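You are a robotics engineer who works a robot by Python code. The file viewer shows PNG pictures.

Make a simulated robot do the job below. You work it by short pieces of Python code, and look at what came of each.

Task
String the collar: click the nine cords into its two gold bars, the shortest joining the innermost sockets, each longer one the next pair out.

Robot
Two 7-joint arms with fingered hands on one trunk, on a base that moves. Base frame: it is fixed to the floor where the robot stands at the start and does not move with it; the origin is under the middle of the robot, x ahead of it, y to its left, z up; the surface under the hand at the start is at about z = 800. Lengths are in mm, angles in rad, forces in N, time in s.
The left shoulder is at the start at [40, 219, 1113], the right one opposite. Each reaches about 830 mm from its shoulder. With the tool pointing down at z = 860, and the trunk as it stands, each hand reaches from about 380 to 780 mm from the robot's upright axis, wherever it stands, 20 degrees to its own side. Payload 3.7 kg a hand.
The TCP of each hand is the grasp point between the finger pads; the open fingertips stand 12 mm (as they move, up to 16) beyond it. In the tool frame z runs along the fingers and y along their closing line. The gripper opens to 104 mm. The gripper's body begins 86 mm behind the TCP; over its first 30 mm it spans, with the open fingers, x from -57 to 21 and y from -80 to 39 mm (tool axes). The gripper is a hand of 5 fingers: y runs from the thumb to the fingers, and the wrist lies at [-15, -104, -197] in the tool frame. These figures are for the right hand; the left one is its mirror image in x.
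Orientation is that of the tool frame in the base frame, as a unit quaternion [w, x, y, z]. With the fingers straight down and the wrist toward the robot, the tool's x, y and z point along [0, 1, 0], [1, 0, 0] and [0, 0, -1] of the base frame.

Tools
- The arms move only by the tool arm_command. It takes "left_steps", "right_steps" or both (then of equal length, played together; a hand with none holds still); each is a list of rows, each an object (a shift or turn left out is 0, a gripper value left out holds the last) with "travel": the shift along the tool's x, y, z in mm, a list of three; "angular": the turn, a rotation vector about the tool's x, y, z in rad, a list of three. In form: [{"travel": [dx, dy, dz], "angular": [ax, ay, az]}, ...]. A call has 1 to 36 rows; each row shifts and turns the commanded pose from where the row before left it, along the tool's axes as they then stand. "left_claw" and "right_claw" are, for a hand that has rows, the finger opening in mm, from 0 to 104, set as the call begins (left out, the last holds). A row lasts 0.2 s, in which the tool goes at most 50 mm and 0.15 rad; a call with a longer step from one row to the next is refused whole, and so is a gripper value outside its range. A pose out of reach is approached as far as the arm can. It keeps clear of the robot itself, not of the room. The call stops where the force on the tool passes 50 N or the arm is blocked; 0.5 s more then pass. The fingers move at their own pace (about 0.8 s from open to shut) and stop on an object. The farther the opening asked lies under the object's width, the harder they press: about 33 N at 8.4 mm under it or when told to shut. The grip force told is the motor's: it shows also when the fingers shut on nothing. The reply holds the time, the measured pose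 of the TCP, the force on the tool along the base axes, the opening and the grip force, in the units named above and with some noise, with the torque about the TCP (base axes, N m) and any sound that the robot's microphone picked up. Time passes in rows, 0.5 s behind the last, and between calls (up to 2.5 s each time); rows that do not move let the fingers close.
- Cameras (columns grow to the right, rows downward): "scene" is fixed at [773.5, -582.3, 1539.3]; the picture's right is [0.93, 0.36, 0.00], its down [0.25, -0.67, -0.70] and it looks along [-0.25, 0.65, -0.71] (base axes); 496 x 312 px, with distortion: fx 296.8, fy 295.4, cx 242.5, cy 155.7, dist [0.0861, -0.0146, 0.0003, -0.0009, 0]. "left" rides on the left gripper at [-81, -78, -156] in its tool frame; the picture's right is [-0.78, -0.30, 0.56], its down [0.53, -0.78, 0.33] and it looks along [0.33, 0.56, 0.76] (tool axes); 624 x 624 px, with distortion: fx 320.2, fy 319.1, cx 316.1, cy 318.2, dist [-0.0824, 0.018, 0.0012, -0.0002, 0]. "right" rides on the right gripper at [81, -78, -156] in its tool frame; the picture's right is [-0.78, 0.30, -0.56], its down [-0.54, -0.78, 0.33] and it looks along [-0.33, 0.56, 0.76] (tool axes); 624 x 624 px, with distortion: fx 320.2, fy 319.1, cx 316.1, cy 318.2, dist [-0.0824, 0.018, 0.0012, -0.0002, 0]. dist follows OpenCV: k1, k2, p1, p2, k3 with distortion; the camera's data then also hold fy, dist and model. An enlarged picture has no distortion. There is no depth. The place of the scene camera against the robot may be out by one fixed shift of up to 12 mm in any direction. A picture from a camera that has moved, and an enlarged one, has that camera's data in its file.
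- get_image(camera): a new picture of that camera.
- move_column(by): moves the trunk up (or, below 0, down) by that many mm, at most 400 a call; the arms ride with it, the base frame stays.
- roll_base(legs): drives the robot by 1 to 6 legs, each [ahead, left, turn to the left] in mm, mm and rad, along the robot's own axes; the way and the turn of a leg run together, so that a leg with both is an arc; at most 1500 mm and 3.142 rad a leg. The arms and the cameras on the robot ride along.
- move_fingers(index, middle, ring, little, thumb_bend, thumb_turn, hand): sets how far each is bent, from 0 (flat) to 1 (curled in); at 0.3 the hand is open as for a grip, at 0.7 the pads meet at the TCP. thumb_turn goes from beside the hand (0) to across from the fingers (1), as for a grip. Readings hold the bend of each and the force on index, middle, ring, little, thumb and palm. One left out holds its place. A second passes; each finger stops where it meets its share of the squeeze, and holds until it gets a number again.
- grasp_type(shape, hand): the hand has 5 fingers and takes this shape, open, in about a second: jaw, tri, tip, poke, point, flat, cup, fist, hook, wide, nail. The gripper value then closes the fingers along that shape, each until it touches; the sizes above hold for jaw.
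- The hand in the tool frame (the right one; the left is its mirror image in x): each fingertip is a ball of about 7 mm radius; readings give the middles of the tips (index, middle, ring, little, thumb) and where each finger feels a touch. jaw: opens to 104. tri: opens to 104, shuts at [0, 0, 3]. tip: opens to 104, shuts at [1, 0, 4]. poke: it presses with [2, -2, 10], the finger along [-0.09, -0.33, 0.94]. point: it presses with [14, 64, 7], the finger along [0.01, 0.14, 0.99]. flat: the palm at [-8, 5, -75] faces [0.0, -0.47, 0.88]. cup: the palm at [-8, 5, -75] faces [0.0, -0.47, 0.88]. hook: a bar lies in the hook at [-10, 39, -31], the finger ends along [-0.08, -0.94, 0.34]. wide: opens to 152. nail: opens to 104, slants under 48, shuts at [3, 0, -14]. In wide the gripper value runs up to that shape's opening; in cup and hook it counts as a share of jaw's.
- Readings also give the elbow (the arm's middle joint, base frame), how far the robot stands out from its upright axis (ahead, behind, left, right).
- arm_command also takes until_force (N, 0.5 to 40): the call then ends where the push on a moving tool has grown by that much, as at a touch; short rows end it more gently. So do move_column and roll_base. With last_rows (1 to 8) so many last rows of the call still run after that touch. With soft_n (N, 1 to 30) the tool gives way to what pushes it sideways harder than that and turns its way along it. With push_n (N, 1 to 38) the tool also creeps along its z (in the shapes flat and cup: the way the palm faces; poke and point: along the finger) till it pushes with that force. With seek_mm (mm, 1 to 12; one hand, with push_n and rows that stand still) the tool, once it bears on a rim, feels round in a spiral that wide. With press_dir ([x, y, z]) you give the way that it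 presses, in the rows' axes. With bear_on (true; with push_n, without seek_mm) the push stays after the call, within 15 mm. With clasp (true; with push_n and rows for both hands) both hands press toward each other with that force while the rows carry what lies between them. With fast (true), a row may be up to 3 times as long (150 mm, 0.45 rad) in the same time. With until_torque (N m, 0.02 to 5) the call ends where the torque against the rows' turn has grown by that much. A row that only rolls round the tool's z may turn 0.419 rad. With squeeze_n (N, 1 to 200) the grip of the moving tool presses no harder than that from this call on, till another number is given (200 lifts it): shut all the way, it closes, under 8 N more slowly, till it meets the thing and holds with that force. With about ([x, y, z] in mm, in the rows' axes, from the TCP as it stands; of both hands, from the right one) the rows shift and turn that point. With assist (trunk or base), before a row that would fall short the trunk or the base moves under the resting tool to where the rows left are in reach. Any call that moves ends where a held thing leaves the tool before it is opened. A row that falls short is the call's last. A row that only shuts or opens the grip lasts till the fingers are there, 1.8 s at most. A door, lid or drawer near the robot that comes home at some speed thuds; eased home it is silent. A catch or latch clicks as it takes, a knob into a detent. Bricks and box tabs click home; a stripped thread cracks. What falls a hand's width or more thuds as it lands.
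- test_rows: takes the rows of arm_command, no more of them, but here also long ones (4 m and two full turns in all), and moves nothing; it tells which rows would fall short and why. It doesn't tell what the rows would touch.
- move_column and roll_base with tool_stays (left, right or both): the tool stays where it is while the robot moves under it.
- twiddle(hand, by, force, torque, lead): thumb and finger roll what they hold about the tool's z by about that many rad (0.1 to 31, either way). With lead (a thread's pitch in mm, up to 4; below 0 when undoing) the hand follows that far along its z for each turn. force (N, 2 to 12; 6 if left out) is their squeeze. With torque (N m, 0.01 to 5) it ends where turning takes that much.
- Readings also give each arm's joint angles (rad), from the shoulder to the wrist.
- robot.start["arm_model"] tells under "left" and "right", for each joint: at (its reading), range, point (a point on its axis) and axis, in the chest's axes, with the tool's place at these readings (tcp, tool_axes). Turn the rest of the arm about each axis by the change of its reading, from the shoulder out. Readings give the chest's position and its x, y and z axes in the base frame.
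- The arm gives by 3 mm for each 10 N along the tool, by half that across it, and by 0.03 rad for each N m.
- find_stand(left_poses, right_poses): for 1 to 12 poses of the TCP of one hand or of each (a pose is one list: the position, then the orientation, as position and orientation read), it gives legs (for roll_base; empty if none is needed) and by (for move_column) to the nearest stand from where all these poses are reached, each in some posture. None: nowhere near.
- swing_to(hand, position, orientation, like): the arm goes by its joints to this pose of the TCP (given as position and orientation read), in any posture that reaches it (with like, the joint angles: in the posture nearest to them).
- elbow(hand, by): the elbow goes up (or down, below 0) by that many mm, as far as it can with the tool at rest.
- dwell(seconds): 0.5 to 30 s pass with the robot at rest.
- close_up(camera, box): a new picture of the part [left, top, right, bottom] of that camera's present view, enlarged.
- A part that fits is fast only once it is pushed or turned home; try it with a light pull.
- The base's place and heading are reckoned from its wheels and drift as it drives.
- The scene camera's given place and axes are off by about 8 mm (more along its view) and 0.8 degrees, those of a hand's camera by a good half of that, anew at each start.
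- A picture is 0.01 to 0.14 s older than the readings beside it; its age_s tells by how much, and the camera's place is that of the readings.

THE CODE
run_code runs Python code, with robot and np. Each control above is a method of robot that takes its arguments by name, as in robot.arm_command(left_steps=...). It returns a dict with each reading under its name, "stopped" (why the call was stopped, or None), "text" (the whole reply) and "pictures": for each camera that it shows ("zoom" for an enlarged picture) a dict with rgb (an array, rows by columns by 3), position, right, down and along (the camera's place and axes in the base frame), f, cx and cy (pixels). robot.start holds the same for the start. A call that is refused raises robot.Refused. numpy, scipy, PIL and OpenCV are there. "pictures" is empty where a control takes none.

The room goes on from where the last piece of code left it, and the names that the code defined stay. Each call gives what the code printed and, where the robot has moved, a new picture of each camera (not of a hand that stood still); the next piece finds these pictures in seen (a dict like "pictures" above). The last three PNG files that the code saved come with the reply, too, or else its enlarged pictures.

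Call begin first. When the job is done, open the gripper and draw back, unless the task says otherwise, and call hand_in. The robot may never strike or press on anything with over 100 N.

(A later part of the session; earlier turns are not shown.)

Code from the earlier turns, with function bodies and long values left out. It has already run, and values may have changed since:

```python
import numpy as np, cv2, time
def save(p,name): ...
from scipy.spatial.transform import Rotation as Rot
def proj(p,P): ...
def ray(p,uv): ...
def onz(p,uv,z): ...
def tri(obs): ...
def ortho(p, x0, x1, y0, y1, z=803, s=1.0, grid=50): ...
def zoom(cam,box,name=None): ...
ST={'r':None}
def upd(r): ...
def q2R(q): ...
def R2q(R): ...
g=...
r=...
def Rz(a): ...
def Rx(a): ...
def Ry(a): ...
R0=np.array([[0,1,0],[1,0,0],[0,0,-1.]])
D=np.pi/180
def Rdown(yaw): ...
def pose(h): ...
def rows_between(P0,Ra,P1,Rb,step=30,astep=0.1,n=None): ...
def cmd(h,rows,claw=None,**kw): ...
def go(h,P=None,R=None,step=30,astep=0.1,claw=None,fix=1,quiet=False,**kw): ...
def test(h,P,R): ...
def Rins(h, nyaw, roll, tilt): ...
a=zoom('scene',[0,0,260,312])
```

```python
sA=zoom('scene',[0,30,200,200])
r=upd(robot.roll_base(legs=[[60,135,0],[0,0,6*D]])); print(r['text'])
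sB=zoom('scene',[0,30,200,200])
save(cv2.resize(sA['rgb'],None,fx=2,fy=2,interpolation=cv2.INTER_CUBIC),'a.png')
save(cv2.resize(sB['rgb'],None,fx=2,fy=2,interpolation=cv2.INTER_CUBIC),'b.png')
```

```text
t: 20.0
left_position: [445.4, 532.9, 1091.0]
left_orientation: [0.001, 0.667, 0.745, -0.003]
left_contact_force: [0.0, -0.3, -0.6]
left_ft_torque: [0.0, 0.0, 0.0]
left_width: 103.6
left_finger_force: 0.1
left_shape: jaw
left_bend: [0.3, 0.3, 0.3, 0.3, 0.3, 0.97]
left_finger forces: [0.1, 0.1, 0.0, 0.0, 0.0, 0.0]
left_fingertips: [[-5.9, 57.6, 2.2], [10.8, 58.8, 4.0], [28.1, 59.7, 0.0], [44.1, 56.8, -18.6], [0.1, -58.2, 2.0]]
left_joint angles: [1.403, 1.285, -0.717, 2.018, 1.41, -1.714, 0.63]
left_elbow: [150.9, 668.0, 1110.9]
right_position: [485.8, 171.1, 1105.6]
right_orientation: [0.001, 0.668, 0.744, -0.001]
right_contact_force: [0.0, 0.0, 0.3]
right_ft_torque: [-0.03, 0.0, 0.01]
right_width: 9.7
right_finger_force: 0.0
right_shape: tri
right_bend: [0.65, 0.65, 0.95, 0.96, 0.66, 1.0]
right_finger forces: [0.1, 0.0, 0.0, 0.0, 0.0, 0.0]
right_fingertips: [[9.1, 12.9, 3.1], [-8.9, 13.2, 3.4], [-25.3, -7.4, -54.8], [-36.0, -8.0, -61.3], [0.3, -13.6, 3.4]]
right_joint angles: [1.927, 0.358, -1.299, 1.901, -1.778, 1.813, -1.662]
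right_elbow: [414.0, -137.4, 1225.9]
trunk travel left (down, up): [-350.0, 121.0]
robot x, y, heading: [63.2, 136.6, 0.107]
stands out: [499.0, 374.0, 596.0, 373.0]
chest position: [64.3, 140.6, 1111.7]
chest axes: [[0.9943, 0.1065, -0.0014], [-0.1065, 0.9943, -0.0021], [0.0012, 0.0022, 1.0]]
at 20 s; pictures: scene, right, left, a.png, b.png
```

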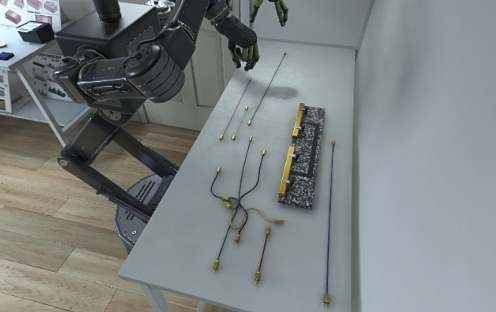

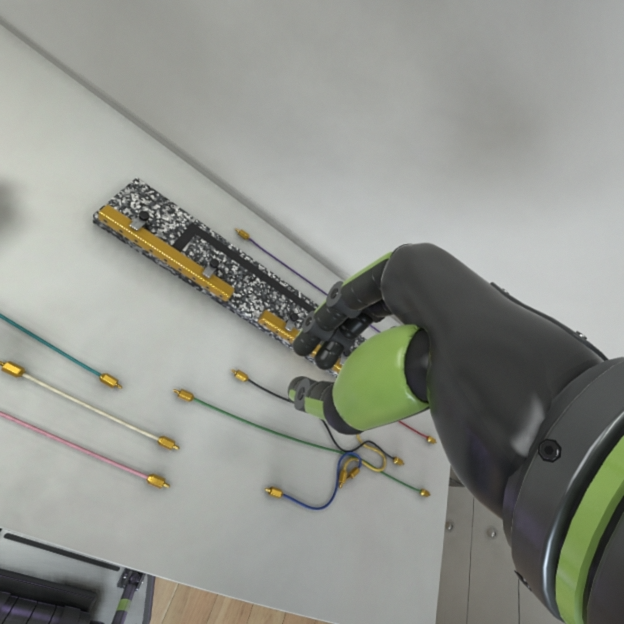

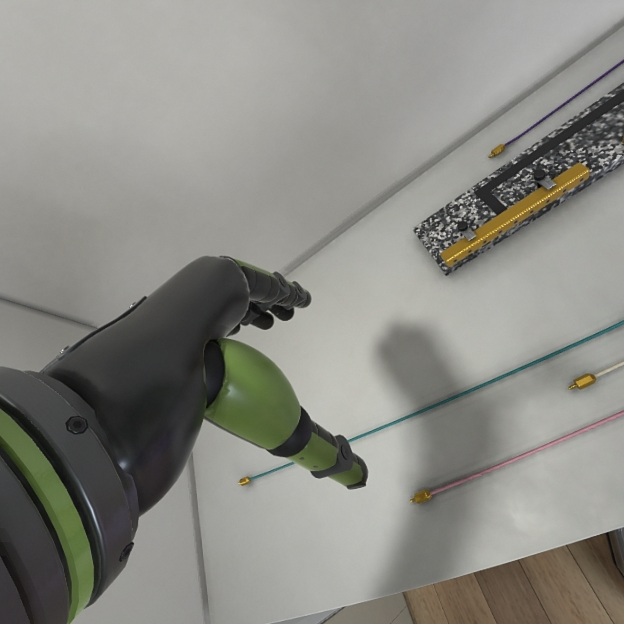

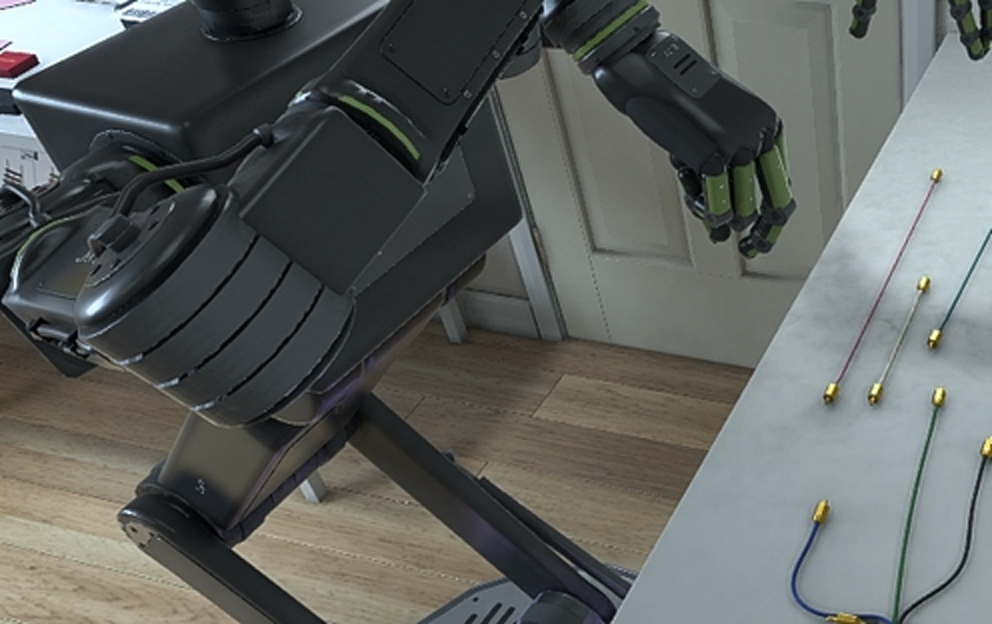

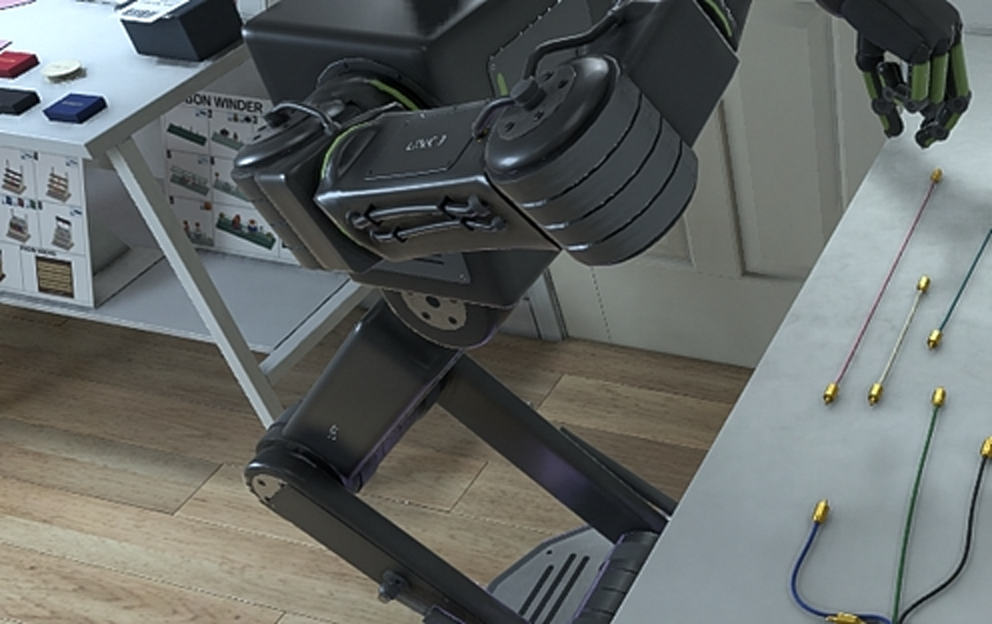

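```python
r=upd(robot.roll_base(legs=[[70,0,0]])); print(r['stopped'],r['t'],r['robot x, y, heading'])
AM=robot.start['arm_model']
def fk(h,q,chest=None):
    m=AM[h]; T=np.eye(3); t=np.zeros(3); pts=[]
    for i in range(7):
        a=np.array(m['axis'][i],float); a/=np.linalg.norm(a); p=np.array(m['point'][i],float)
        pts.append(T@p+t)
        Ri=Rot.from_rotvec(a*(q[i]-m['at'][i])).as_matrix()
        t=t+T@(p-Ri@p); T=T@Ri
    P=T@np.array(m['tcp'])+t; R=T@np.array(m['tool_axes']).T
    if chest is None: chest=(np.array(ST['r']['chest position']),np.array(ST['r']['chest axes']).T)
    c,C=chest
    return C@P+c,C@R,[C@p+c for p in pts]
for h in ('left','right'):
    P,R,pts=fk(h,r[h+'_joint angles']); print(P,pose(h)[0],Rot.from_matrix(R.T@pose(h)[1]).magnitude(),pts[3],pts[5])
from scipy.optimize import least_squares
def ik(h,P,R,q0=None,chest=None,w=0.5):
    rg=np.array(AM[h]['range']); 
    if q0 is None: q0=np.array(ST['r'][h+'_joint angles'])
    mid=rg.mean(1); half=(rg[:,1]-rg[:,0])/2
    def f(q):
        p,r_,_=fk(h,q,chest)
        return np.r_[p-P,300*Rot.from_matrix(R.T@r_).as_rotvec(),w*((q-mid)/half)**3]
    s=least_squares(f,np.clip(q0,rg[:,0]+1e-3,rg[:,1]-1e-3),bounds=(rg[:,0],rg[:,1]),max_nfev=60)
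    e=np.linalg.norm(s.fun[:6]); marg=np.minimum(s.x-rg[:,0],rg[:,1]-s.x)
    return s.x,e,marg.min(),fk(h,s.x,chest)[2][3]
rng=np.random.default_rng(0)
def iks(h,P,R,n=10,chest=None):
    rg=np.array(AM[h]['range']); out=[]
    for i in range(n):
        q,e,m,el=ik(h,np.array(P,float),R,None if i==0 else rng.uniform(rg[:,0],rg[:,1]),chest)
        if e<1 and not any(np.abs(q-o[0]).max()<0.3 for o in out): out.append((q,e,m,el))
    return out
for yaw in (-60,0,96,150):
    print('yaw',yaw)
    for o in iks('right',[550,100,810],Rdown(yaw)): print('  ',o[0],round(o[2],2),o[3])
print('ins')
for o in iks('right',[660,100,830],Rins('right',6,40,20)): print('  ',o[0],round(o[2],2),o[3])
```

```text
None 21.6 [134.0, 143.9, 0.105]
[ 516.79  536.92 1091.75] [ 518.2  538.6 1089.8] 0.005242818417054227 [ 222.51  676.68 1110.19] [ 411.46  540.93 1289.03]
[ 557.37  174.78 1106.26] [ 558.6  177.4 1105.9] 0.004545765875543275 [ 489.23 -131.74 1223.3 ] [ 455.32  148.52 1303.57]
yaw -60
   [ 1.7   0.18 -2.06  1.87 -1.78  1.7  -0.3 ] 0.3 [ 514.26  -75.24 1143.74]
yaw 0
   [ 1.57  0.55 -1.98  2.21 -2.45  1.45 -1.19] 0.3 [ 492.83 -187.58 1105.38]
   [ 0.26  0.08 -0.56  2.21 -0.19 -1.87  0.58] 0.14 [297.4  -74.81 810.6 ]
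   [ 0.64  0.46 -0.98  2.21  0.22 -1.86  1.17] 0.14 [ 392.12 -176.4   884.82]
   [ 1.61  0.53 -2.02  2.21  0.7  -1.43  1.99] 0.3 [ 494.57 -183.34 1115.7 ]
   [ 1.23  0.61 -1.62  2.21  0.57 -1.64  1.7 ] 0.3 [ 469.55 -207.2  1021.93]
yaw 96
   [ 1.64  0.76 -2.02  1.86 -1.16  0.64  2.37] 0.55 [ 461.03 -247.27 1120.95]
yaw 150
   [ 1.03  0.46 -1.07  1.47 -1.43  1.76  1.59] 0.25 [ 464.78 -165.28  968.94]
   [ 1.42  0.53 -1.68  1.47 -1.03  1.4   1.47] 0.61 [ 492.15 -180.59 1067.07]
ins
   [ 1.46  0.82 -2.1   1.48 -2.66 -0.69 -2.6 ] 0.21 [ 446.42 -264.16 1077.27]
   [ 0.74  0.8  -0.97  1.48  2.44 -0.75 -1.78] 0.43 [ 385.03 -266.57  948.08]
   [ 0.46  0.51 -0.35  1.48  1.85 -1.09 -1.51] 0.91 [ 353.13 -201.18  868.54]
   [ 0.42  0.4  -0.21  1.48 -1.42  1.2   1.66] 0.8 [ 347.95 -173.65  852.46]
   [ 1.71 -0.23  2.57  1.48  2.08  1.81  0.21] 0.0 [ 500.85   23.91 1138.63]
at 22 s; pictures: scene, right, left
```

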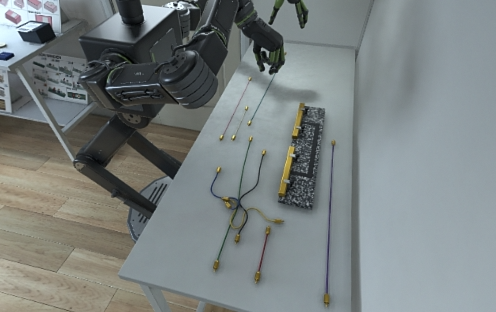

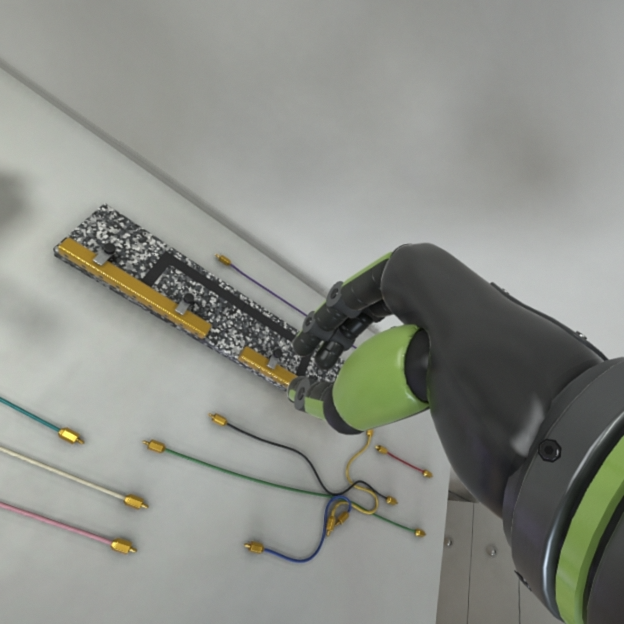

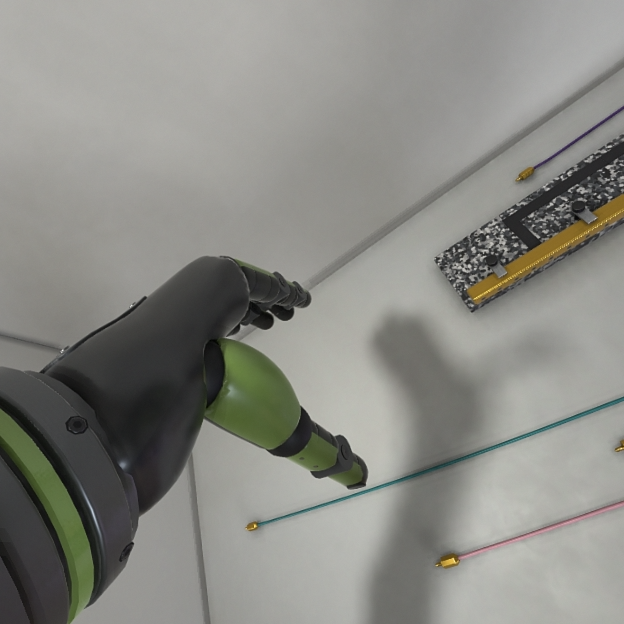

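```python
upd(robot.grasp_type(shape='tip',hand='right')); upd(robot.grasp_type(shape='tip',hand='left'))
P=np.array([580,60,1020.]);R=Rdown(50)
q,e,m,el=ik('right',P,R,np.array([1.5,0.6,-1.7,2.0,1.0,-1.0,0.8])); print(q,e,m,el)
r=upd(robot.swing_to(hand='right',position=P.tolist(),orientation=R2q(R),like=q.tolist())); print(r['text'])
```

```text
[ 1.68  0.95 -1.34  2.07  1.55 -1.23  0.4 ] 0.00029091729994455153 0.4442580451573175 [ 419.42 -292.5  1139.46]
t: 28.2
left_position: [518.0, 539.5, 1090.9]
left_orientation: [0.0, 0.668, 0.744, -0.002]
left_contact_force: [0.9, -0.4, 1.1]
left_ft_torque: [0.0, 0.03, 0.02]
left_width: 104.1
left_finger_force: 0.1
left_shape: tip
left_bend: [0.3, 0.93, 0.95, 0.96, 0.3, 0.97]
left_finger forces: [0.0, 0.0, 0.0, 0.0, 0.0, 0.0]
left_fingertips: [[0.0, 57.6, 2.4], [9.2, -3.3, -47.2], [25.5, -7.3, -54.3], [36.3, -8.2, -61.5], [-0.1, -60.1, 2.5]]
left_joint angles: [1.41, 1.278, -0.716, 2.009, 1.41, -1.724, 0.627]
left_elbow: [224.7, 677.6, 1106.0]
right_position: [579.2, 59.7, 1018.1]
right_orientation: [-0.001, 0.341, 0.94, 0.0]
right_contact_force: [0.7, -0.4, 0.6]
right_ft_torque: [0.0, 0.0, -0.01]
right_width: 100.4
right_finger_force: 0.1
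right_shape: tip
right_bend: [0.3, 0.93, 0.95, 0.96, 0.21, 0.98]
right_finger forces: [0.0, 0.1, 0.0, 0.0, 0.0, 0.1]
right_fingertips: [[-0.1, 58.3, 2.7], [-9.1, -2.7, -47.5], [-25.3, -7.4, -54.8], [-36.0, -8.0, -61.3], [-0.3, -59.8, 2.1]]
right_joint angles: [1.751, 0.962, -1.403, 2.072, 1.578, -1.194, 0.396]
right_elbow: [417.7, -294.7, 1147.9]
trunk travel left (down, up): [-350.0, 121.0]
robot x, y, heading: [133.9, 143.8, 0.105]
stands out: [494.0, 376.0, 593.0, 534.0]
chest position: [134.4, 147.7, 1108.4]
chest axes: [[0.9944, 0.1058, -0.0013], [-0.1058, 0.9944, -0.0006], [0.0012, 0.0008, 1.0]]
at 28 s; pictures: scene, right
```

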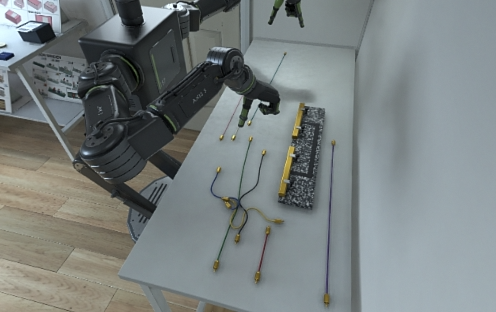

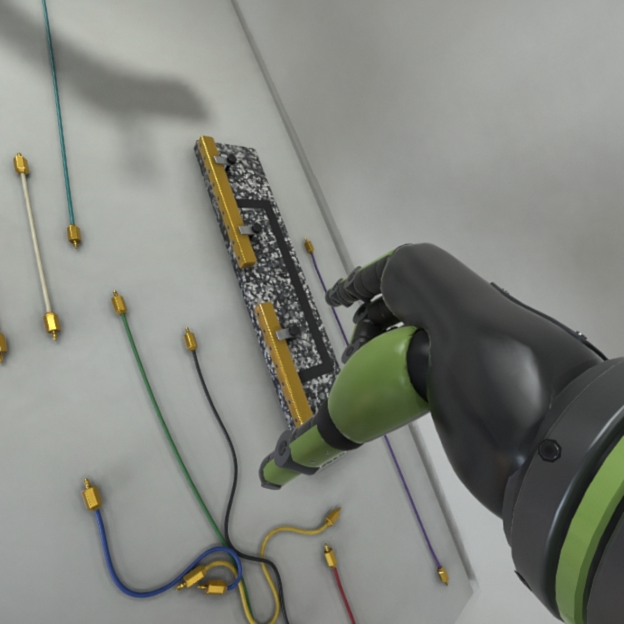

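```python
MN={'right':(np.array([81,-78,-156.]),np.array([[-0.78,0.30,-0.56],[-0.54,-0.78,0.33],[-0.33,0.56,0.76]]).T),
    'left':(np.array([-81,-78,-156.]),np.array([[-0.78,-0.30,0.56],[0.53,-0.78,0.33],[0.33,0.56,0.76]]).T)}
def camR(p): return np.stack([p['right'],p['down'],p['along']],1)
def look_pose(h,R,target,dist,uv):
    t,M=MN[h]; d=np.array([(uv[0]-316)/320,(uv[1]-318)/320,1.]); d/=np.linalg.norm(d)
    C=np.asarray(target,float)-R@M@d*dist
    return C-R@t
def snap(h): return robot.get_image(camera=h)['pictures'][h]
def zoom_at(cam,full,P,half):
    uv=proj(full,P); H,W=full['rgb'].shape[:2]
    u=np.clip(uv[0],half,W-half); v=np.clip(uv[1],half,H-half)
    return zoom(cam,[u-half,v-half,u+half,v+half])
CAL={'right':[],'left':[]}
BC=np.array([680,200,825.])
def calview(h,R,dist,uv,tgt=BC):
    P=look_pose(h,R,tgt,dist,uv)
    if P[2]<900: print('low',P); return
    t=test(h,P,R)
    if not t['text'].startswith('every row'): print('skip',P,t['text'][:300]); return
    go(h,P,R,fix=0); cmd(h,[{}]*3)
    f=snap(h); z=zoom_at(h,f,tgt,110)
    CAL[h].append(dict(full=f,z=z,P=pose(h)[0],R=pose(h)[1],q=ST['r'][h+'_joint angles']))
    print(h,P,pose(h)[0],ST['r'][h+'_joint angles'],ST['r'][h+'_elbow'])
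for R,dist,uv in [(Rdown(50),330,(200,230)),(Rdown(90),330,(230,200)),(Rins('right',6,25,20),310,(230,200)),(Rins('right',6,0,25),360,(180,250)),(Rins('right',30,10,10),340,(260,150)),(Rdown(20),340,(180,260)),(Rz(10*D)@Ry(-20*D)@R0,330,(170,330)),(Rz(60*D)@Ry(-25*D)@R0,300,(160,330))]:
    calview('right',R,dist,uv)
def sheet(ims,cols=4,w=312):
    ims=[cv2.resize(i['rgb'] if isinstance(i,dict) else i,(w,w),interpolation=cv2.INTER_AREA) for i in ims]
    while len(ims)%cols: ims.append(np.zeros_like(ims[0]))
    return np.vstack([np.hstack(ims[i:i+cols]) for i in range(0,len(ims),cols)])
save(sheet([c['z'] for c in CAL['right']]),'a.png')
```

```text
right [686.95  34.95 931.  ] [688.2  35.5 932.9] [1.532, 0.874, -1.452, 1.691, 1.527, -1.018, 0.051] [437.9, -273.0, 1099.6]
right [784.64  47.73 905.82] [785.2  47.9 905. ] [1.489, 0.318, -1.288, 0.492, 1.936, -1.454, -1.325] [508.0, -118.2, 1091.0]
low [771.27  42.   855.14]
right [ 738.02   88.93 1007.26] [ 736.9   88.4 1008.2] [1.559, 0.668, -1.285, 1.419, 1.758, -1.121, -1.004] [475.4, -220.9, 1116.0]
low [866.36  72.91 855.87]
right [625.05  61.16 958.57] [625.1  60.9 959.6] [1.614, 0.852, -1.47, 2.077, 1.112, -1.319, 1.031] [441.1, -269.2, 1125.7]
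right [605.83 102.96 954.48] [604.8 102.3 955.3] [1.518, 0.723, -1.545, 2.334, 0.543, -1.555, 1.536] [467.4, -231.9, 1101.5]
go right err 4.4 mm 0.005 rad t: 43.6
right [718.97  89.32 928.13] [719.8  88.8 924. ] [1.541, 0.887, -1.695, 1.63, 1.99, -0.391, -0.51] [435.2, -275.8, 1105.6]
at 44 s; pictures: scene, right, a.png
```

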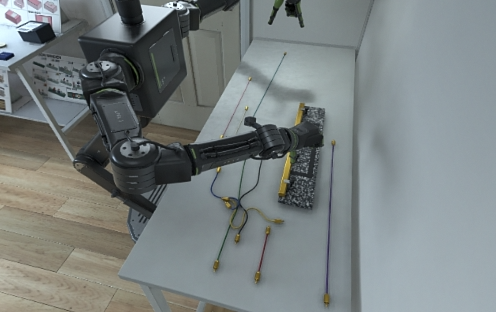

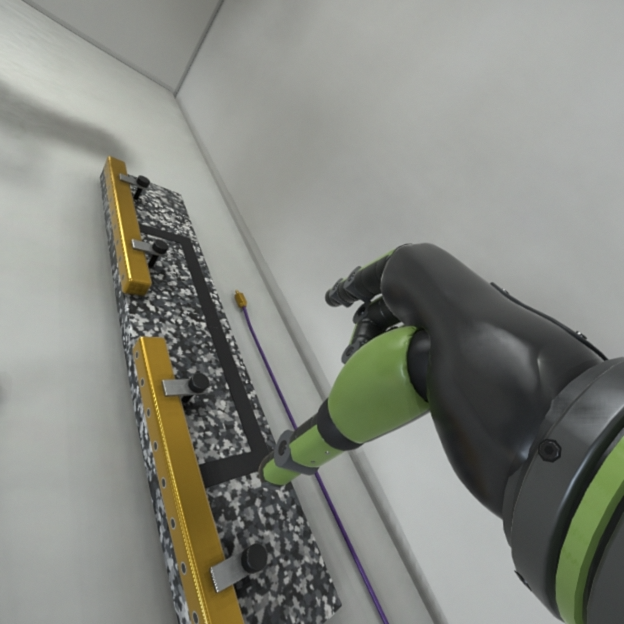

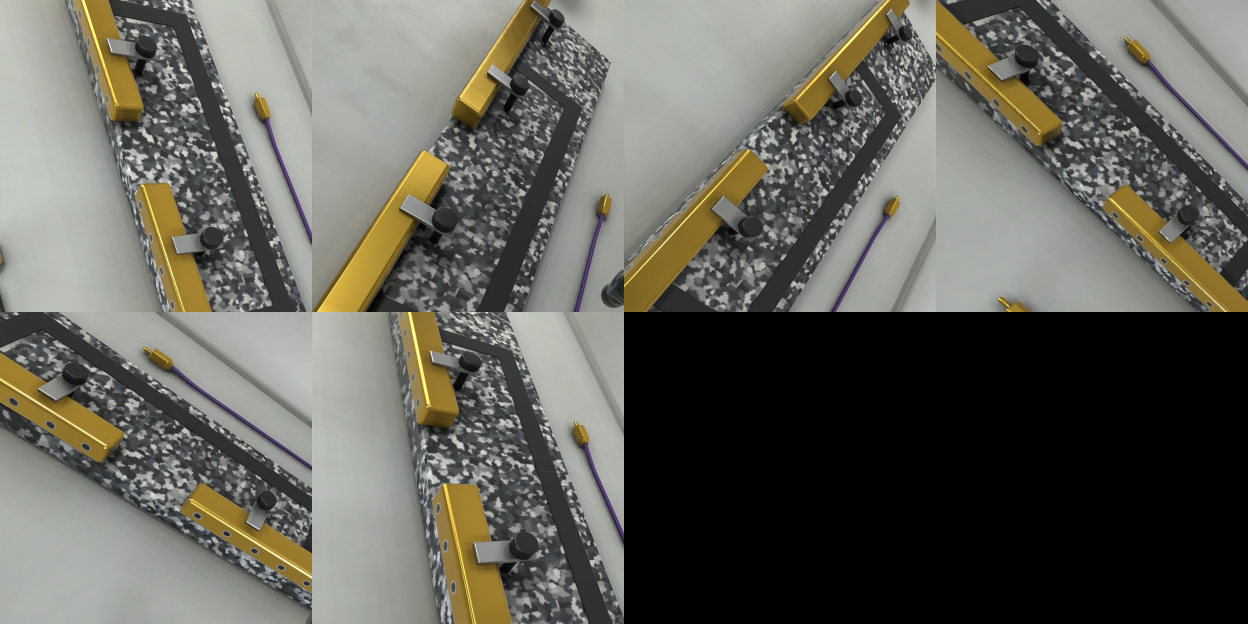

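```python
go('right',[580,-100,1020],Rdown(20),fix=0)
def calview(h,R,dist,uv,tgt=BC):
    P=look_pose(h,R,tgt,dist,uv)
    if P[2]<900 or P[0]+0.105*(P[1]-200)>750: print('low/far',P); return
    t=test(h,P,R)
    if not t['text'].startswith('every row'): print('skip',P,t['text'][:300]); return
    go(h,P,R,fix=0); cmd(h,[{}]*3)
    f=snap(h); z=zoom_at(h,f,tgt,110)
    CAL[h].append(dict(full=f,z=z,P=pose(h)[0],R=pose(h)[1],q=ST['r'][h+'_joint angles']))
    print(h,P,pose(h)[0],ST['r'][h+'_joint angles'],ST['r'][h+'_elbow'])
for R,dist,uv in [(Rdown(-8),340,(450,260)),(Rdown(-38),330,(430,230)),(Rdown(-70),330,(430,280)),(Rins('left',6,0,25),360,(450,250)),(Rins('left',6,20,30),380,(470,300)),(Rz(-48*D)@Ry(-25*D)@R0,300,(470,330)),(Rz(2*D)@Ry(-20*D)@R0,330,(460,330)),(Rz(-10*D)@Ry(-35*D)@R0,400,(400,200))]:
    calview('left',R,dist,uv)
save(sheet([c['z'] for c in CAL['left']]),'a.png')
```

```text
go right err 4.2 mm 0.010 rad t: 47.1
left [596.15 322.53 958.12] [594.6 322.8 957.2] [1.257, 0.742, -1.033, 2.079, 0.976, -1.58, 0.902] [364.4, 593.3, 1044.9]
left [650.36 361.7  930.43] [651.4 362.3 931. ] [1.197, 0.784, -0.983, 1.707, 1.314, -1.265, 0.04] [351.3, 599.1, 1037.1]
left [728.27 313.98 953.32] [727.1 313.8 953.8] [1.388, 0.375, -0.97, 0.972, 1.588, -1.452, -0.813] [437.5, 500.3, 1067.4]
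left [ 711.77  321.54 1005.89] [ 713.4  321.3 1005.8] [1.346, 0.572, -0.93, 1.426, 1.515, -1.311, -0.972] [404.2, 554.4, 1065.9]
left [ 662.02  347.74 1002.46] [ 662.3  347.4 1002. ] [1.005, 0.838, -0.686, 1.719, 1.733, -1.033, -1.049] [320.7, 613.8, 1007.8]
go left err 3.2 mm 0.011 rad t: 62.6
left [693.83 315.99 927.58] [690.8 314.9 928.3] [0.962, 0.749, -0.826, 1.644, 1.489, -0.838, -0.374] [331.0, 595.0, 983.4]
left [586.65 278.13 953.89] [589.  277.1 953.9] [0.942, 0.515, -0.937, 2.313, 0.288, -1.794, 1.052] [372.2, 532.2, 952.6]
low/far [461.87 346.68 815.66]
at 66 s; pictures: scene, right, left, a.png
```

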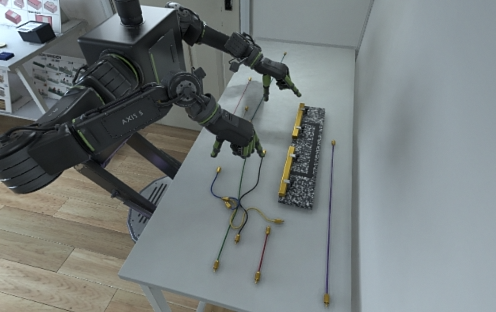

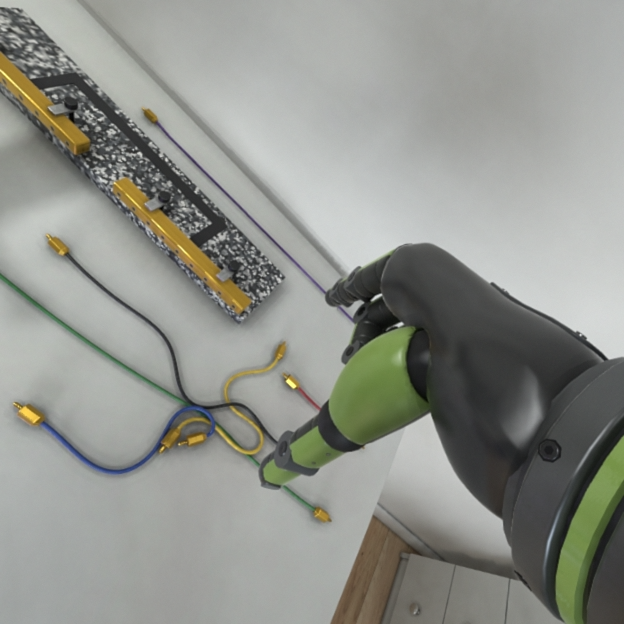

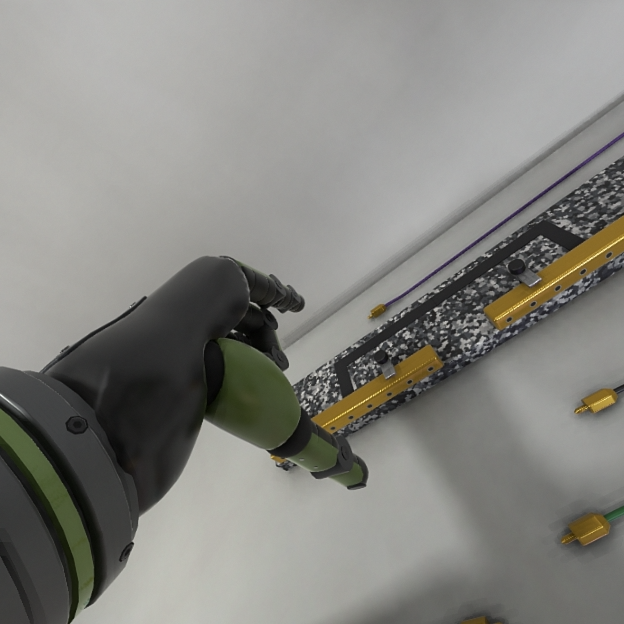

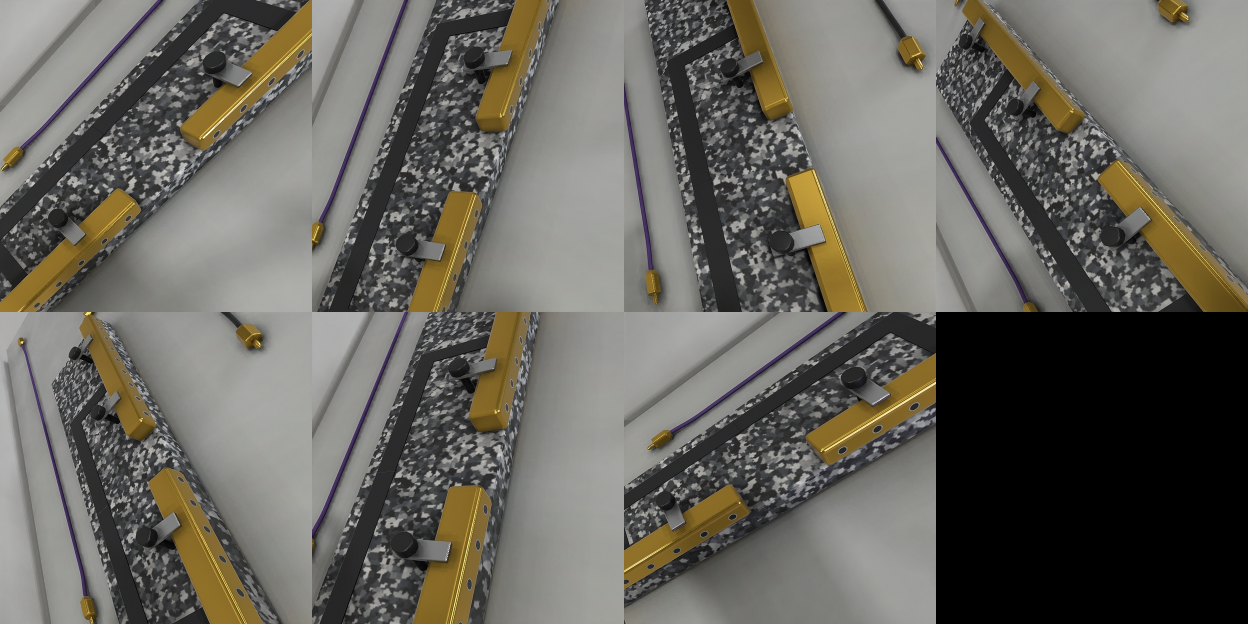

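```python
sift=cv2.SIFT_create(contrastThreshold=0.03)
def feats(p,x0=630,x1=800,y0=-60,y1=470,z=821,s=2.5):
    im=ortho(p,x0,x1,y0,y1,z,s,grid=0); g=cv2.cvtColor(im,cv2.COLOR_RGB2GRAY)
    hsv=cv2.cvtColor(im,cv2.COLOR_RGB2HSV)
    m=((hsv[...,1]<110)&(g>0)).astype(np.uint8); m=cv2.erode(m,np.ones((5,5)))
    k,d=sift.detectAndCompute(g,m)
    if d is None: return np.zeros((0,3)),np.zeros((0,2)),np.zeros((0,128),np.float32)
    pt=np.array([a.pt for a in k]); W=np.c_[x1-pt[:,1]/s,y1-pt[:,0]/s,np.full(len(pt),z)]
    return W,proj(p,W),d
views=[(h,c) for h in ('right','left') for c in CAL[h]]
F=[feats(c['z']) for h,c in views]; print([len(f[0]) for f in F])
bf=cv2.BFMatcher()
def match(fa,fb,gate=25,thr=0.5):
    if len(fa[0])<2 or len(fb[0])<2: return np.zeros((0,2),int)
    ms=bf.knnMatch(fa[2],fb[2],k=2)
    ij=np.array([(m.queryIdx,m.trainIdx) for m,n in ms if m.distance<0.8*n.distance and np.linalg.norm(fa[0][m.queryIdx]-fb[0][m.trainIdx])<gate]).reshape(-1,2)
    if len(ij)<12: return ij[:0]
    H,inl=cv2.findHomography(fa[0][ij[:,0],:2],fb[0][ij[:,1],:2],cv2.RANSAC,thr)
    return ij[inl.ravel()>0] if H is not None else ij[:0]
PAIRS={}
for i in range(len(F)):
    for j in range(i+1,len(F)):
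        ij=match(F[i],F[j])
        if len(ij)>=25: PAIRS[i,j]=ij
print({k:len(v) for k,v in PAIRS.items()})
def corr(p,he,ex=None):
    # he: (rotvec, shift) in camera axes ; ex: extra (rotvec, shift) in base axes
    C=camR(p); u,_,vt=np.linalg.svd(C); C=u@vt
    pos=p['position']+C@he[3:6]; C=C@Rot.from_rotvec(he[:3]).as_matrix()
    if ex is not None: pos=pos+ex[3:6]; C=Rot.from_rotvec(ex[:3]).as_matrix()@C
    q=dict(p); q.update(position=pos,right=C[:,0],down=C[:,1],along=C[:,2]); return q
sub={k:v[rng.permutation(len(v))[:40]] for k,v in PAIRS.items()}
def res(x,sp=1.0,sr=0.002):
    he={'right':x[:6],'left':x[6:12]}; z=x[12]; ex=x[13:].reshape(-1,6)
    ps=[corr(c['z'],he[h],ex[i]) for i,(h,c) in enumerate(views)]
    out=[]
    for (i,j),ij in sub.items():
        a=onz(ps[i],F[i][1][ij[:,0]],z); b=onz(ps[j],F[j][1][ij[:,1]],z); out.append((a-b)[:,:2].ravel()/0.4)
    out.append((ex[:,:3]/sr).ravel()); out.append((ex[:,3:]/sp).ravel())
    out.append(np.r_[x[:3]/0.01,x[3:6]/5,x[6:9]/0.01,x[9:12]/5])
    return np.concatenate(out)
x0=np.zeros(13+6*len(views)); x0[12]=821
s=least_squares(res,x0,x_scale='jac'); x=s.x
print('rms',np.sqrt(np.mean(s.fun[:-12-6*len(views)]**2))*0.4); print('R',x[:3]*1000,x[3:6],'L',x[6:9]*1000,x[9:12],'z',x[12])
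print(x[13:].reshape(-1,6)*[1000,1000,1000,1,1,1])
print(np.sqrt(np.diag(np.linalg.inv(s.jac.T@s.jac)))[:13]*np.r_[[1000]*3,[1]*3,[1000]*3,[1]*4])
```

```text
[2218, 2523, 2578, 2221, 2269, 2196, 2548, 2729, 3137, 3540, 3329, 2763, 2681]
{(0, 1): 1082, (0, 2): 1253, (0, 3): 1199, (0, 4): 1056, (0, 5): 1232, (0, 6): 952, (0, 7): 1004, (0, 8): 946, (0, 9): 966, (0, 10): 929, (0, 11): 878, (0, 12): 940, (1, 2): 1531, (1, 3): 994, (1, 4): 853, (1, 5): 1166, (1, 6): 804, (1, 7): 833, (1, 8): 862, (1, 9): 856, (1, 10): 774, (1, 11): 754, (1, 12): 759, (2, 3): 1089, (2, 4): 963, (2, 5): 1306, (2, 6): 839, (2, 7): 873, (2, 8): 871, (2, 9): 880, (2, 10): 800, (2, 11): 789, (2, 12): 792, (3, 4): 1131, (3, 5): 1099, (3, 6): 1025, (3, 7): 992, (3, 8): 894, (3, 9): 948, (3, 10): 919, (3, 11): 891, (3, 12): 970, (4, 5): 951, (4, 6): 900, (4, 7): 878, (4, 8): 774, (4, 9): 805, (4, 10): 846, (4, 11): 775, (4, 12): 1013, (5, 6): 853, (5, 7): 883, (5, 8): 814, (5, 9): 827, (5, 10): 863, (5, 11): 832, (5, 12): 814, (6, 7): 1462, (6, 8): 1238, (6, 9): 1317, (6, 10): 1167, (6, 11): 1251, (6, 12): 1342, (7, 8): 1519, (7, 9): 1578, (7, 10): 1323, (7, 11): 1506, (7, 12): 1310, (8, 9): 1912, (8, 10): 1327, (8, 11): 1561, (8, 12): 1104, (9, 10): 1650, (9, 11): 1656, (9, 12): 1209, (10, 11): 1508, (10, 12): 1114, (11, 12): 1162}
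rms 0.08261291686074583
R [ 3.76 -3.45  5.88] [2.   4.72 1.99] L [ 4.23  1.01 -1.72] [ 0.84  1.18 -4.36] z 824.3304880386489
[[-0.98  0.12  0.61 -0.28 -0.89  0.13]
 [ 0.42  0.88 -0.74  0.02  1.36  1.31]
 [-1.96 -1.79 -1.69  0.56 -0.33 -0.83]
 [ 0.42  0.03  0.3  -0.26  0.78  0.32]
 [ 0.94 -1.06  0.08  0.23 -0.07 -1.08]
 [ 1.65 -0.86  0.68  0.29 -0.33  0.19]
 [-0.41  0.75 -0.57  0.12  0.08  0.47]
 [-0.5  -0.3  -1.59  0.6  -0.34  0.4 ]
 [ 0.2  -0.04 -0.35 -0.52  1.57 -0.47]
 [-1.33 -0.03  0.92 -0.79 -1.01  0.12]
 [-0.98  0.71  0.82  0.72 -0.75 -0.05]
 [ 1.05 -0.55 -0.64  0.16  0.11 -0.1 ]
 [ 0.08  0.2   0.83 -0.86 -0.16 -0.4 ]]
[1.49 1.2  1.49 0.91 1.01 1.67 1.53 1.13 1.38 0.94 0.85 1.75 1.33]
at 66 s; pictures: none, as the robot has not moved
```

```python
HE={'right':x[:6].copy(),'left':x[6:12].copy()}; ZB=x[12]; EX=x[13:].reshape(-1,6)
PS=[corr(c['z'],HE[h],EX[i]) for i,(h,c) in enumerate(views)]
# reference features (world at calibration time): keep those matched in pairs
RW=[];RD=[]
for i in (0,2,3,4,6,7,9,12):
    good=set()
    for (a,b),ij in PAIRS.items():
        if a==i: good|=set(ij[:,0])
        if b==i: good|=set(ij[:,1])
    g=np.array(sorted(good)); RW.append(onz(PS[i],F[i][1][g],ZB)); RD.append(F[i][2][g])
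RW=np.vstack(RW);RD=np.vstack(RD)
from scipy.spatial import cKDTree
def dedupe(W,Dd):
    t=cKDTree(W[:,:2]); keep=np.ones(len(W),bool); Dn=Dd/np.linalg.norm(Dd,axis=1,keepdims=True)
    for a,b in sorted(t.query_pairs(0.5)):
        if keep[a] and Dn[a]@Dn[b]>0.85: keep[b]=False
    return W[keep],Dd[keep]
RW,RD=dedupe(RW,RD); print(len(RW),RW.min(0),RW.max(0))
def register(p,verbose=False,prior=True,gate=25,s=2.5):
    f=feats(p,z=ZB,s=s); ij=match(f,(RW,None,RD),gate,0.6)
    if len(ij)<20: 
        if verbose: print('register: few',len(ij))
        return None
    uv=f[1][ij[:,0]]; W=RW[ij[:,1]]; z6=np.zeros(6)
    def rr(e): return np.r_[(onz(corr(p,z6,e),uv,ZB)-W)[:,:2].ravel()/0.2,e[:3]/0.004,e[3:]/3]
    so=least_squares(rr,z6,x_scale='jac',loss='soft_l1')
    q=corr(p,z6,so.x); q['n']=len(ij); q['ex']=so.x
    if verbose: print('reg n',len(ij),'rms %.2f'%(np.sqrt(np.mean(so.fun[:-6]**2))*0.2),so.x[:3]*1000,so.x[3:])
    return q
def face_img(p,O,n,s=6,u0=-240,u1=240,v=14):
    l=np.array([-n[1],n[0],0]); us=np.arange(u1,u0,-1/s); vs=np.arange(v,-v,-1/s)
    P=O+us[None,:,None]*l+vs[:,None,None]*np.array([0,0,1.]); uv=proj(p,P).astype(np.float32)
    return cv2.remap(np.ascontiguousarray(p['rgb']),uv[...,0],uv[...,1],cv2.INTER_CUBIC)
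n0=np.array([np.cos(6*D),np.sin(6*D),0]); O0=np.array([652,198,832.])
save(np.vstack([face_img(PS[i],O0,n0,5,-130,130) for i in (3,4,6,10,12)]),'a.png')
```

```text
4899 [645.05 -34.87 824.33] [774.42 441.83 824.33]
at 66 s; pictures: a.png
```

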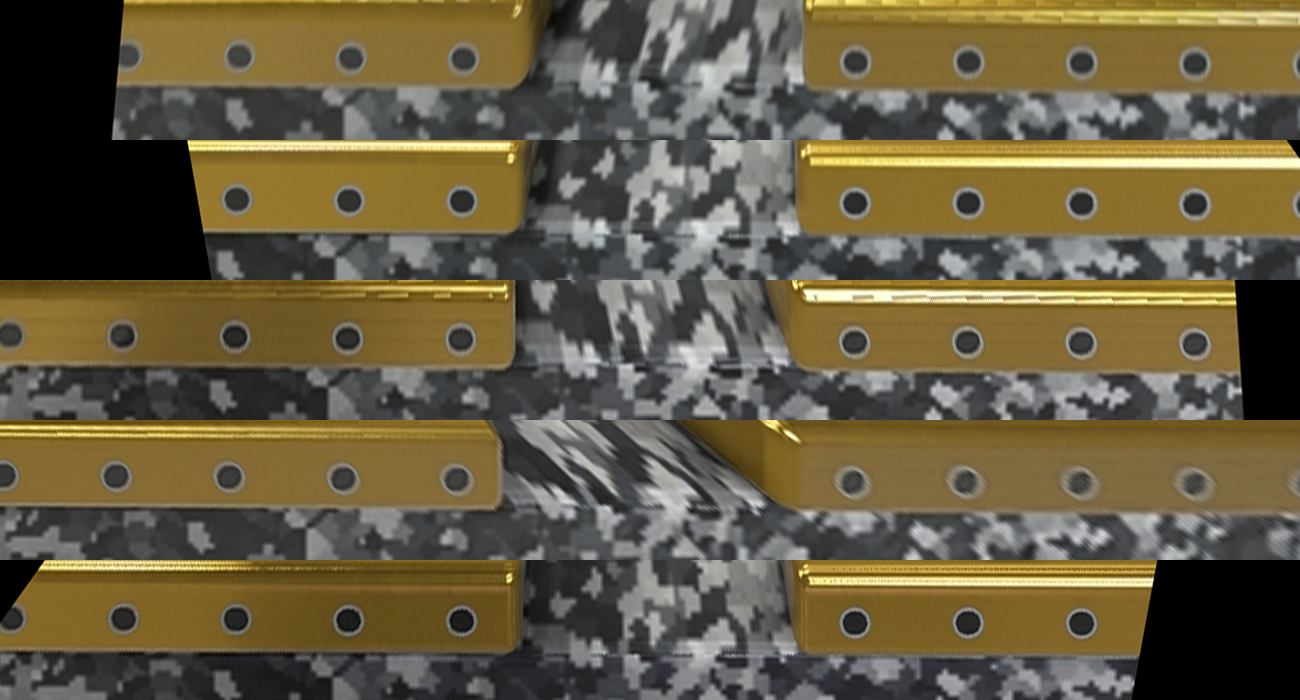

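```python
def sockets_in(p,O,n,s=8):
    im=face_img(p,O,n,s,-240,240,8); g=cv2.GaussianBlur(im[...,0].astype(np.float32),(0,0),1.0)
    yy,xx=np.mgrid[-36:37,-36:37]/s; rr=np.hypot(xx,yy)
    T=np.where(rr<2.2,-1.0,np.where(rr<3.8,1.0,0)).astype(np.float32); T[T>0]*= (T<0).sum()/(T>0).sum()
    T=cv2.GaussianBlur(T,(0,0),1.0)
    c=cv2.matchTemplate(g,T,cv2.TM_CCOEFF_NORMED); out={}
    l=np.array([-n[1],n[0],0])
    for side in (1,-1):
        for k in range(9):
            u=side*(39.3+22.6*k); col=int((240-u)*s)-36
            a,b=max(col-5*s,1),min(col+5*s,c.shape[1]-1)
            w=c[1:-1,a:b]; i,j=np.unravel_index(np.argmax(w),w.shape); i+=1;j+=a
            if c[i,j]<0.62: continue
            dj=0.5*(c[i,j-1]-c[i,j+1])/(c[i,j-1]-2*c[i,j]+c[i,j+1]); di=0.5*(c[i-1,j]-c[i+1,j])/(c[i-1,j]-2*c[i,j]+c[i+1,j])
            P=O+l*(240-(j+dj+36)/s)+np.array([0,0,8-(i+di+36)/s]); out[side,k]=proj(p,P)
    return out
VS=[PS[i] for i in (3,4,6,10,12)]
for h in ('right','left'):
    f=corr(snap(h),HE[h])
    for tg in ([690,30,825],[665,130,825],[645,330,825]):
        uv=proj(f,tg)
        if 0<uv[0]<624 and 0<uv[1]<624:
            z=corr(zoom_at(h,f,tg,90),HE[h]); q=register(z,True)
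            if q is not None: VS.append(q)
for i in (3,4,6,10,12):
    h,c=views[i]; VS.append(corr(c['full'],HE[h],EX[i]))
obs={}
for p in VS:
    for k,uv in sockets_in(p,O0,n0).items(): obs.setdefault(k,[]).append((p,uv))
SX={}
for k in sorted(obs):
    if len(obs[k])>=3:
        X,e=tri(obs[k]); SX[k]=X; print(k,X,len(e),np.round(max(e),2))
```

```text
reg n 772 rms 0.08 [ 1.04 -0.06  0.08] [ 0.84  1.67 -1.35]
reg n 1305 rms 0.07 [ 0.38 -0.07 -0.28] [ 0.65  1.87 -1.1 ]
reg n 1303 rms 0.08 [ 0.41  0.02 -0.19] [ 0.71  1.81 -1.1 ]
reg n 981 rms 0.08 [ 0.6  -0.18  1.32] [-0.97 -0.4  -0.43]
reg n 555 rms 0.10 [ 0.47 -0.77  1.27] [-1.04 -0.33 -0.63]
(-1, 0) [656.48 157.35 833.31] 11 0.36
(-1, 1) [658.81 134.8  833.43] 13 0.4
(-1, 2) [661.1  112.27 833.38] 13 0.35
(-1, 3) [663.44  89.75 833.27] 11 0.32
(-1, 4) [665.74  67.22 833.21] 10 0.31
(-1, 5) [668.05  44.78 833.14] 6 0.38
(-1, 6) [670.29  22.17 833.18] 5 0.41
(-1, 7) [672.54  -0.37 833.1 ] 4 0.3
(-1, 8) [674.86 -22.87 833.11] 3 0.24
(1, 0) [648.5  235.69 833.4 ] 13 0.36
(1, 1) [646.24 258.22 833.34] 13 0.33
(1, 2) [644.04 280.78 833.41] 12 0.37
(1, 3) [641.78 303.33 833.39] 9 0.3
(1, 4) [639.49 325.85 833.43] 8 0.32
(1, 5) [638.   348.73 830.58] 5 2.7
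at 66 s; pictures: 134_zoom.png, 136_zoom.png, 137_zoom.png
```

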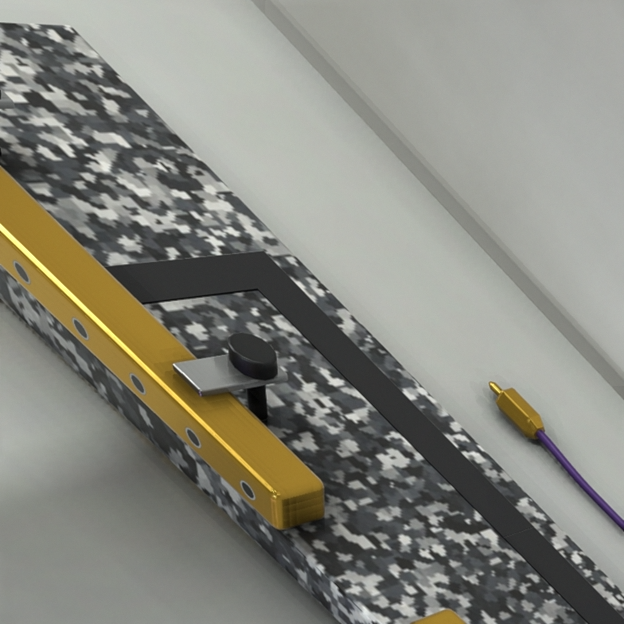

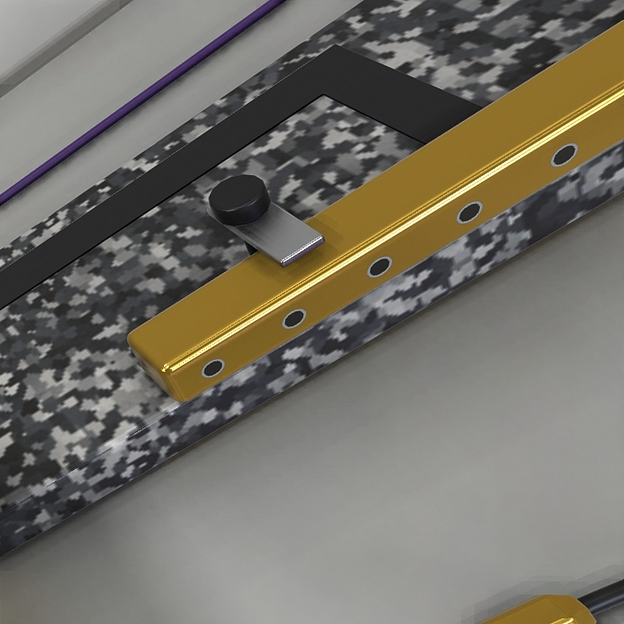

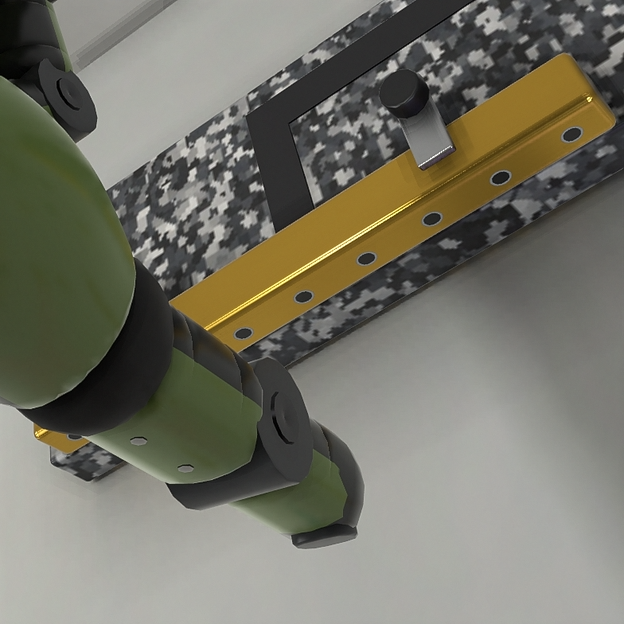

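```python
ks=[k for k in SX if k!=(1,5)]
A=np.array([[1,k[0],k[0]*k[1]] for k in ks],float); Y=np.array([SX[k] for k in ks]); co=np.linalg.lstsq(A,Y,rcond=None)[0]
BO=co[0]; BL=co[2].copy(); PITCH=np.linalg.norm(BL); BL[2]=0; BL/=np.linalg.norm(BL); BN=np.array([BL[1],-BL[0],0]); U0=co[1]@BL
BYAW=np.degrees(np.arctan2(BN[1],BN[0])); print(BO,BL,PITCH,U0,BYAW,np.abs(A@co-Y).max(0))
def sock(side,k): return BO+BL*side*(U0+PITCH*k)
def regcam(h,tg=None,half=90,verbose=False):
    """returns ex (camera pose correction to the board map) for the present pose"""
    f=corr(snap(h),HE[h])
    return f
EXC={}
def cam(h,board=None):
    f=corr(snap(h),HE[h]); ex=np.zeros(6)
    if board is not None:
        q=register(corr(zoom_at(h,f,board,90),HE[h]),True)
        if q is not None: ex=q['ex']
    EXC[h]=ex
    return corr(f,np.zeros(6),ex)
def zm(h,f,P,half): return corr(zoom_at(h,f,P,half),HE[h],EXC[h])
fl=cam('left',[690,130,825]); fr=cam('right',[690,130,825])
pl=zm('left',fl,[578,145,808],52); pr=zm('right',fr,[578,145,808],52)
save(np.hstack([pl['rgb'],pr['rgb']]),'a.png')
```

```text
[652.57 196.53 833.35] [-0.1   0.99  0.  ] 22.644750045320585 39.38735434439346 5.800239245227333 [0.09 0.08 0.09]
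reg n 1172 rms 0.09 [ 0.54 -0.06  1.28] [-0.96 -0.38 -0.41]
reg n 1449 rms 0.08 [ 0.48  0.01 -0.16] [ 0.78  1.86 -1.14]
at 66 s; pictures: a.png
```

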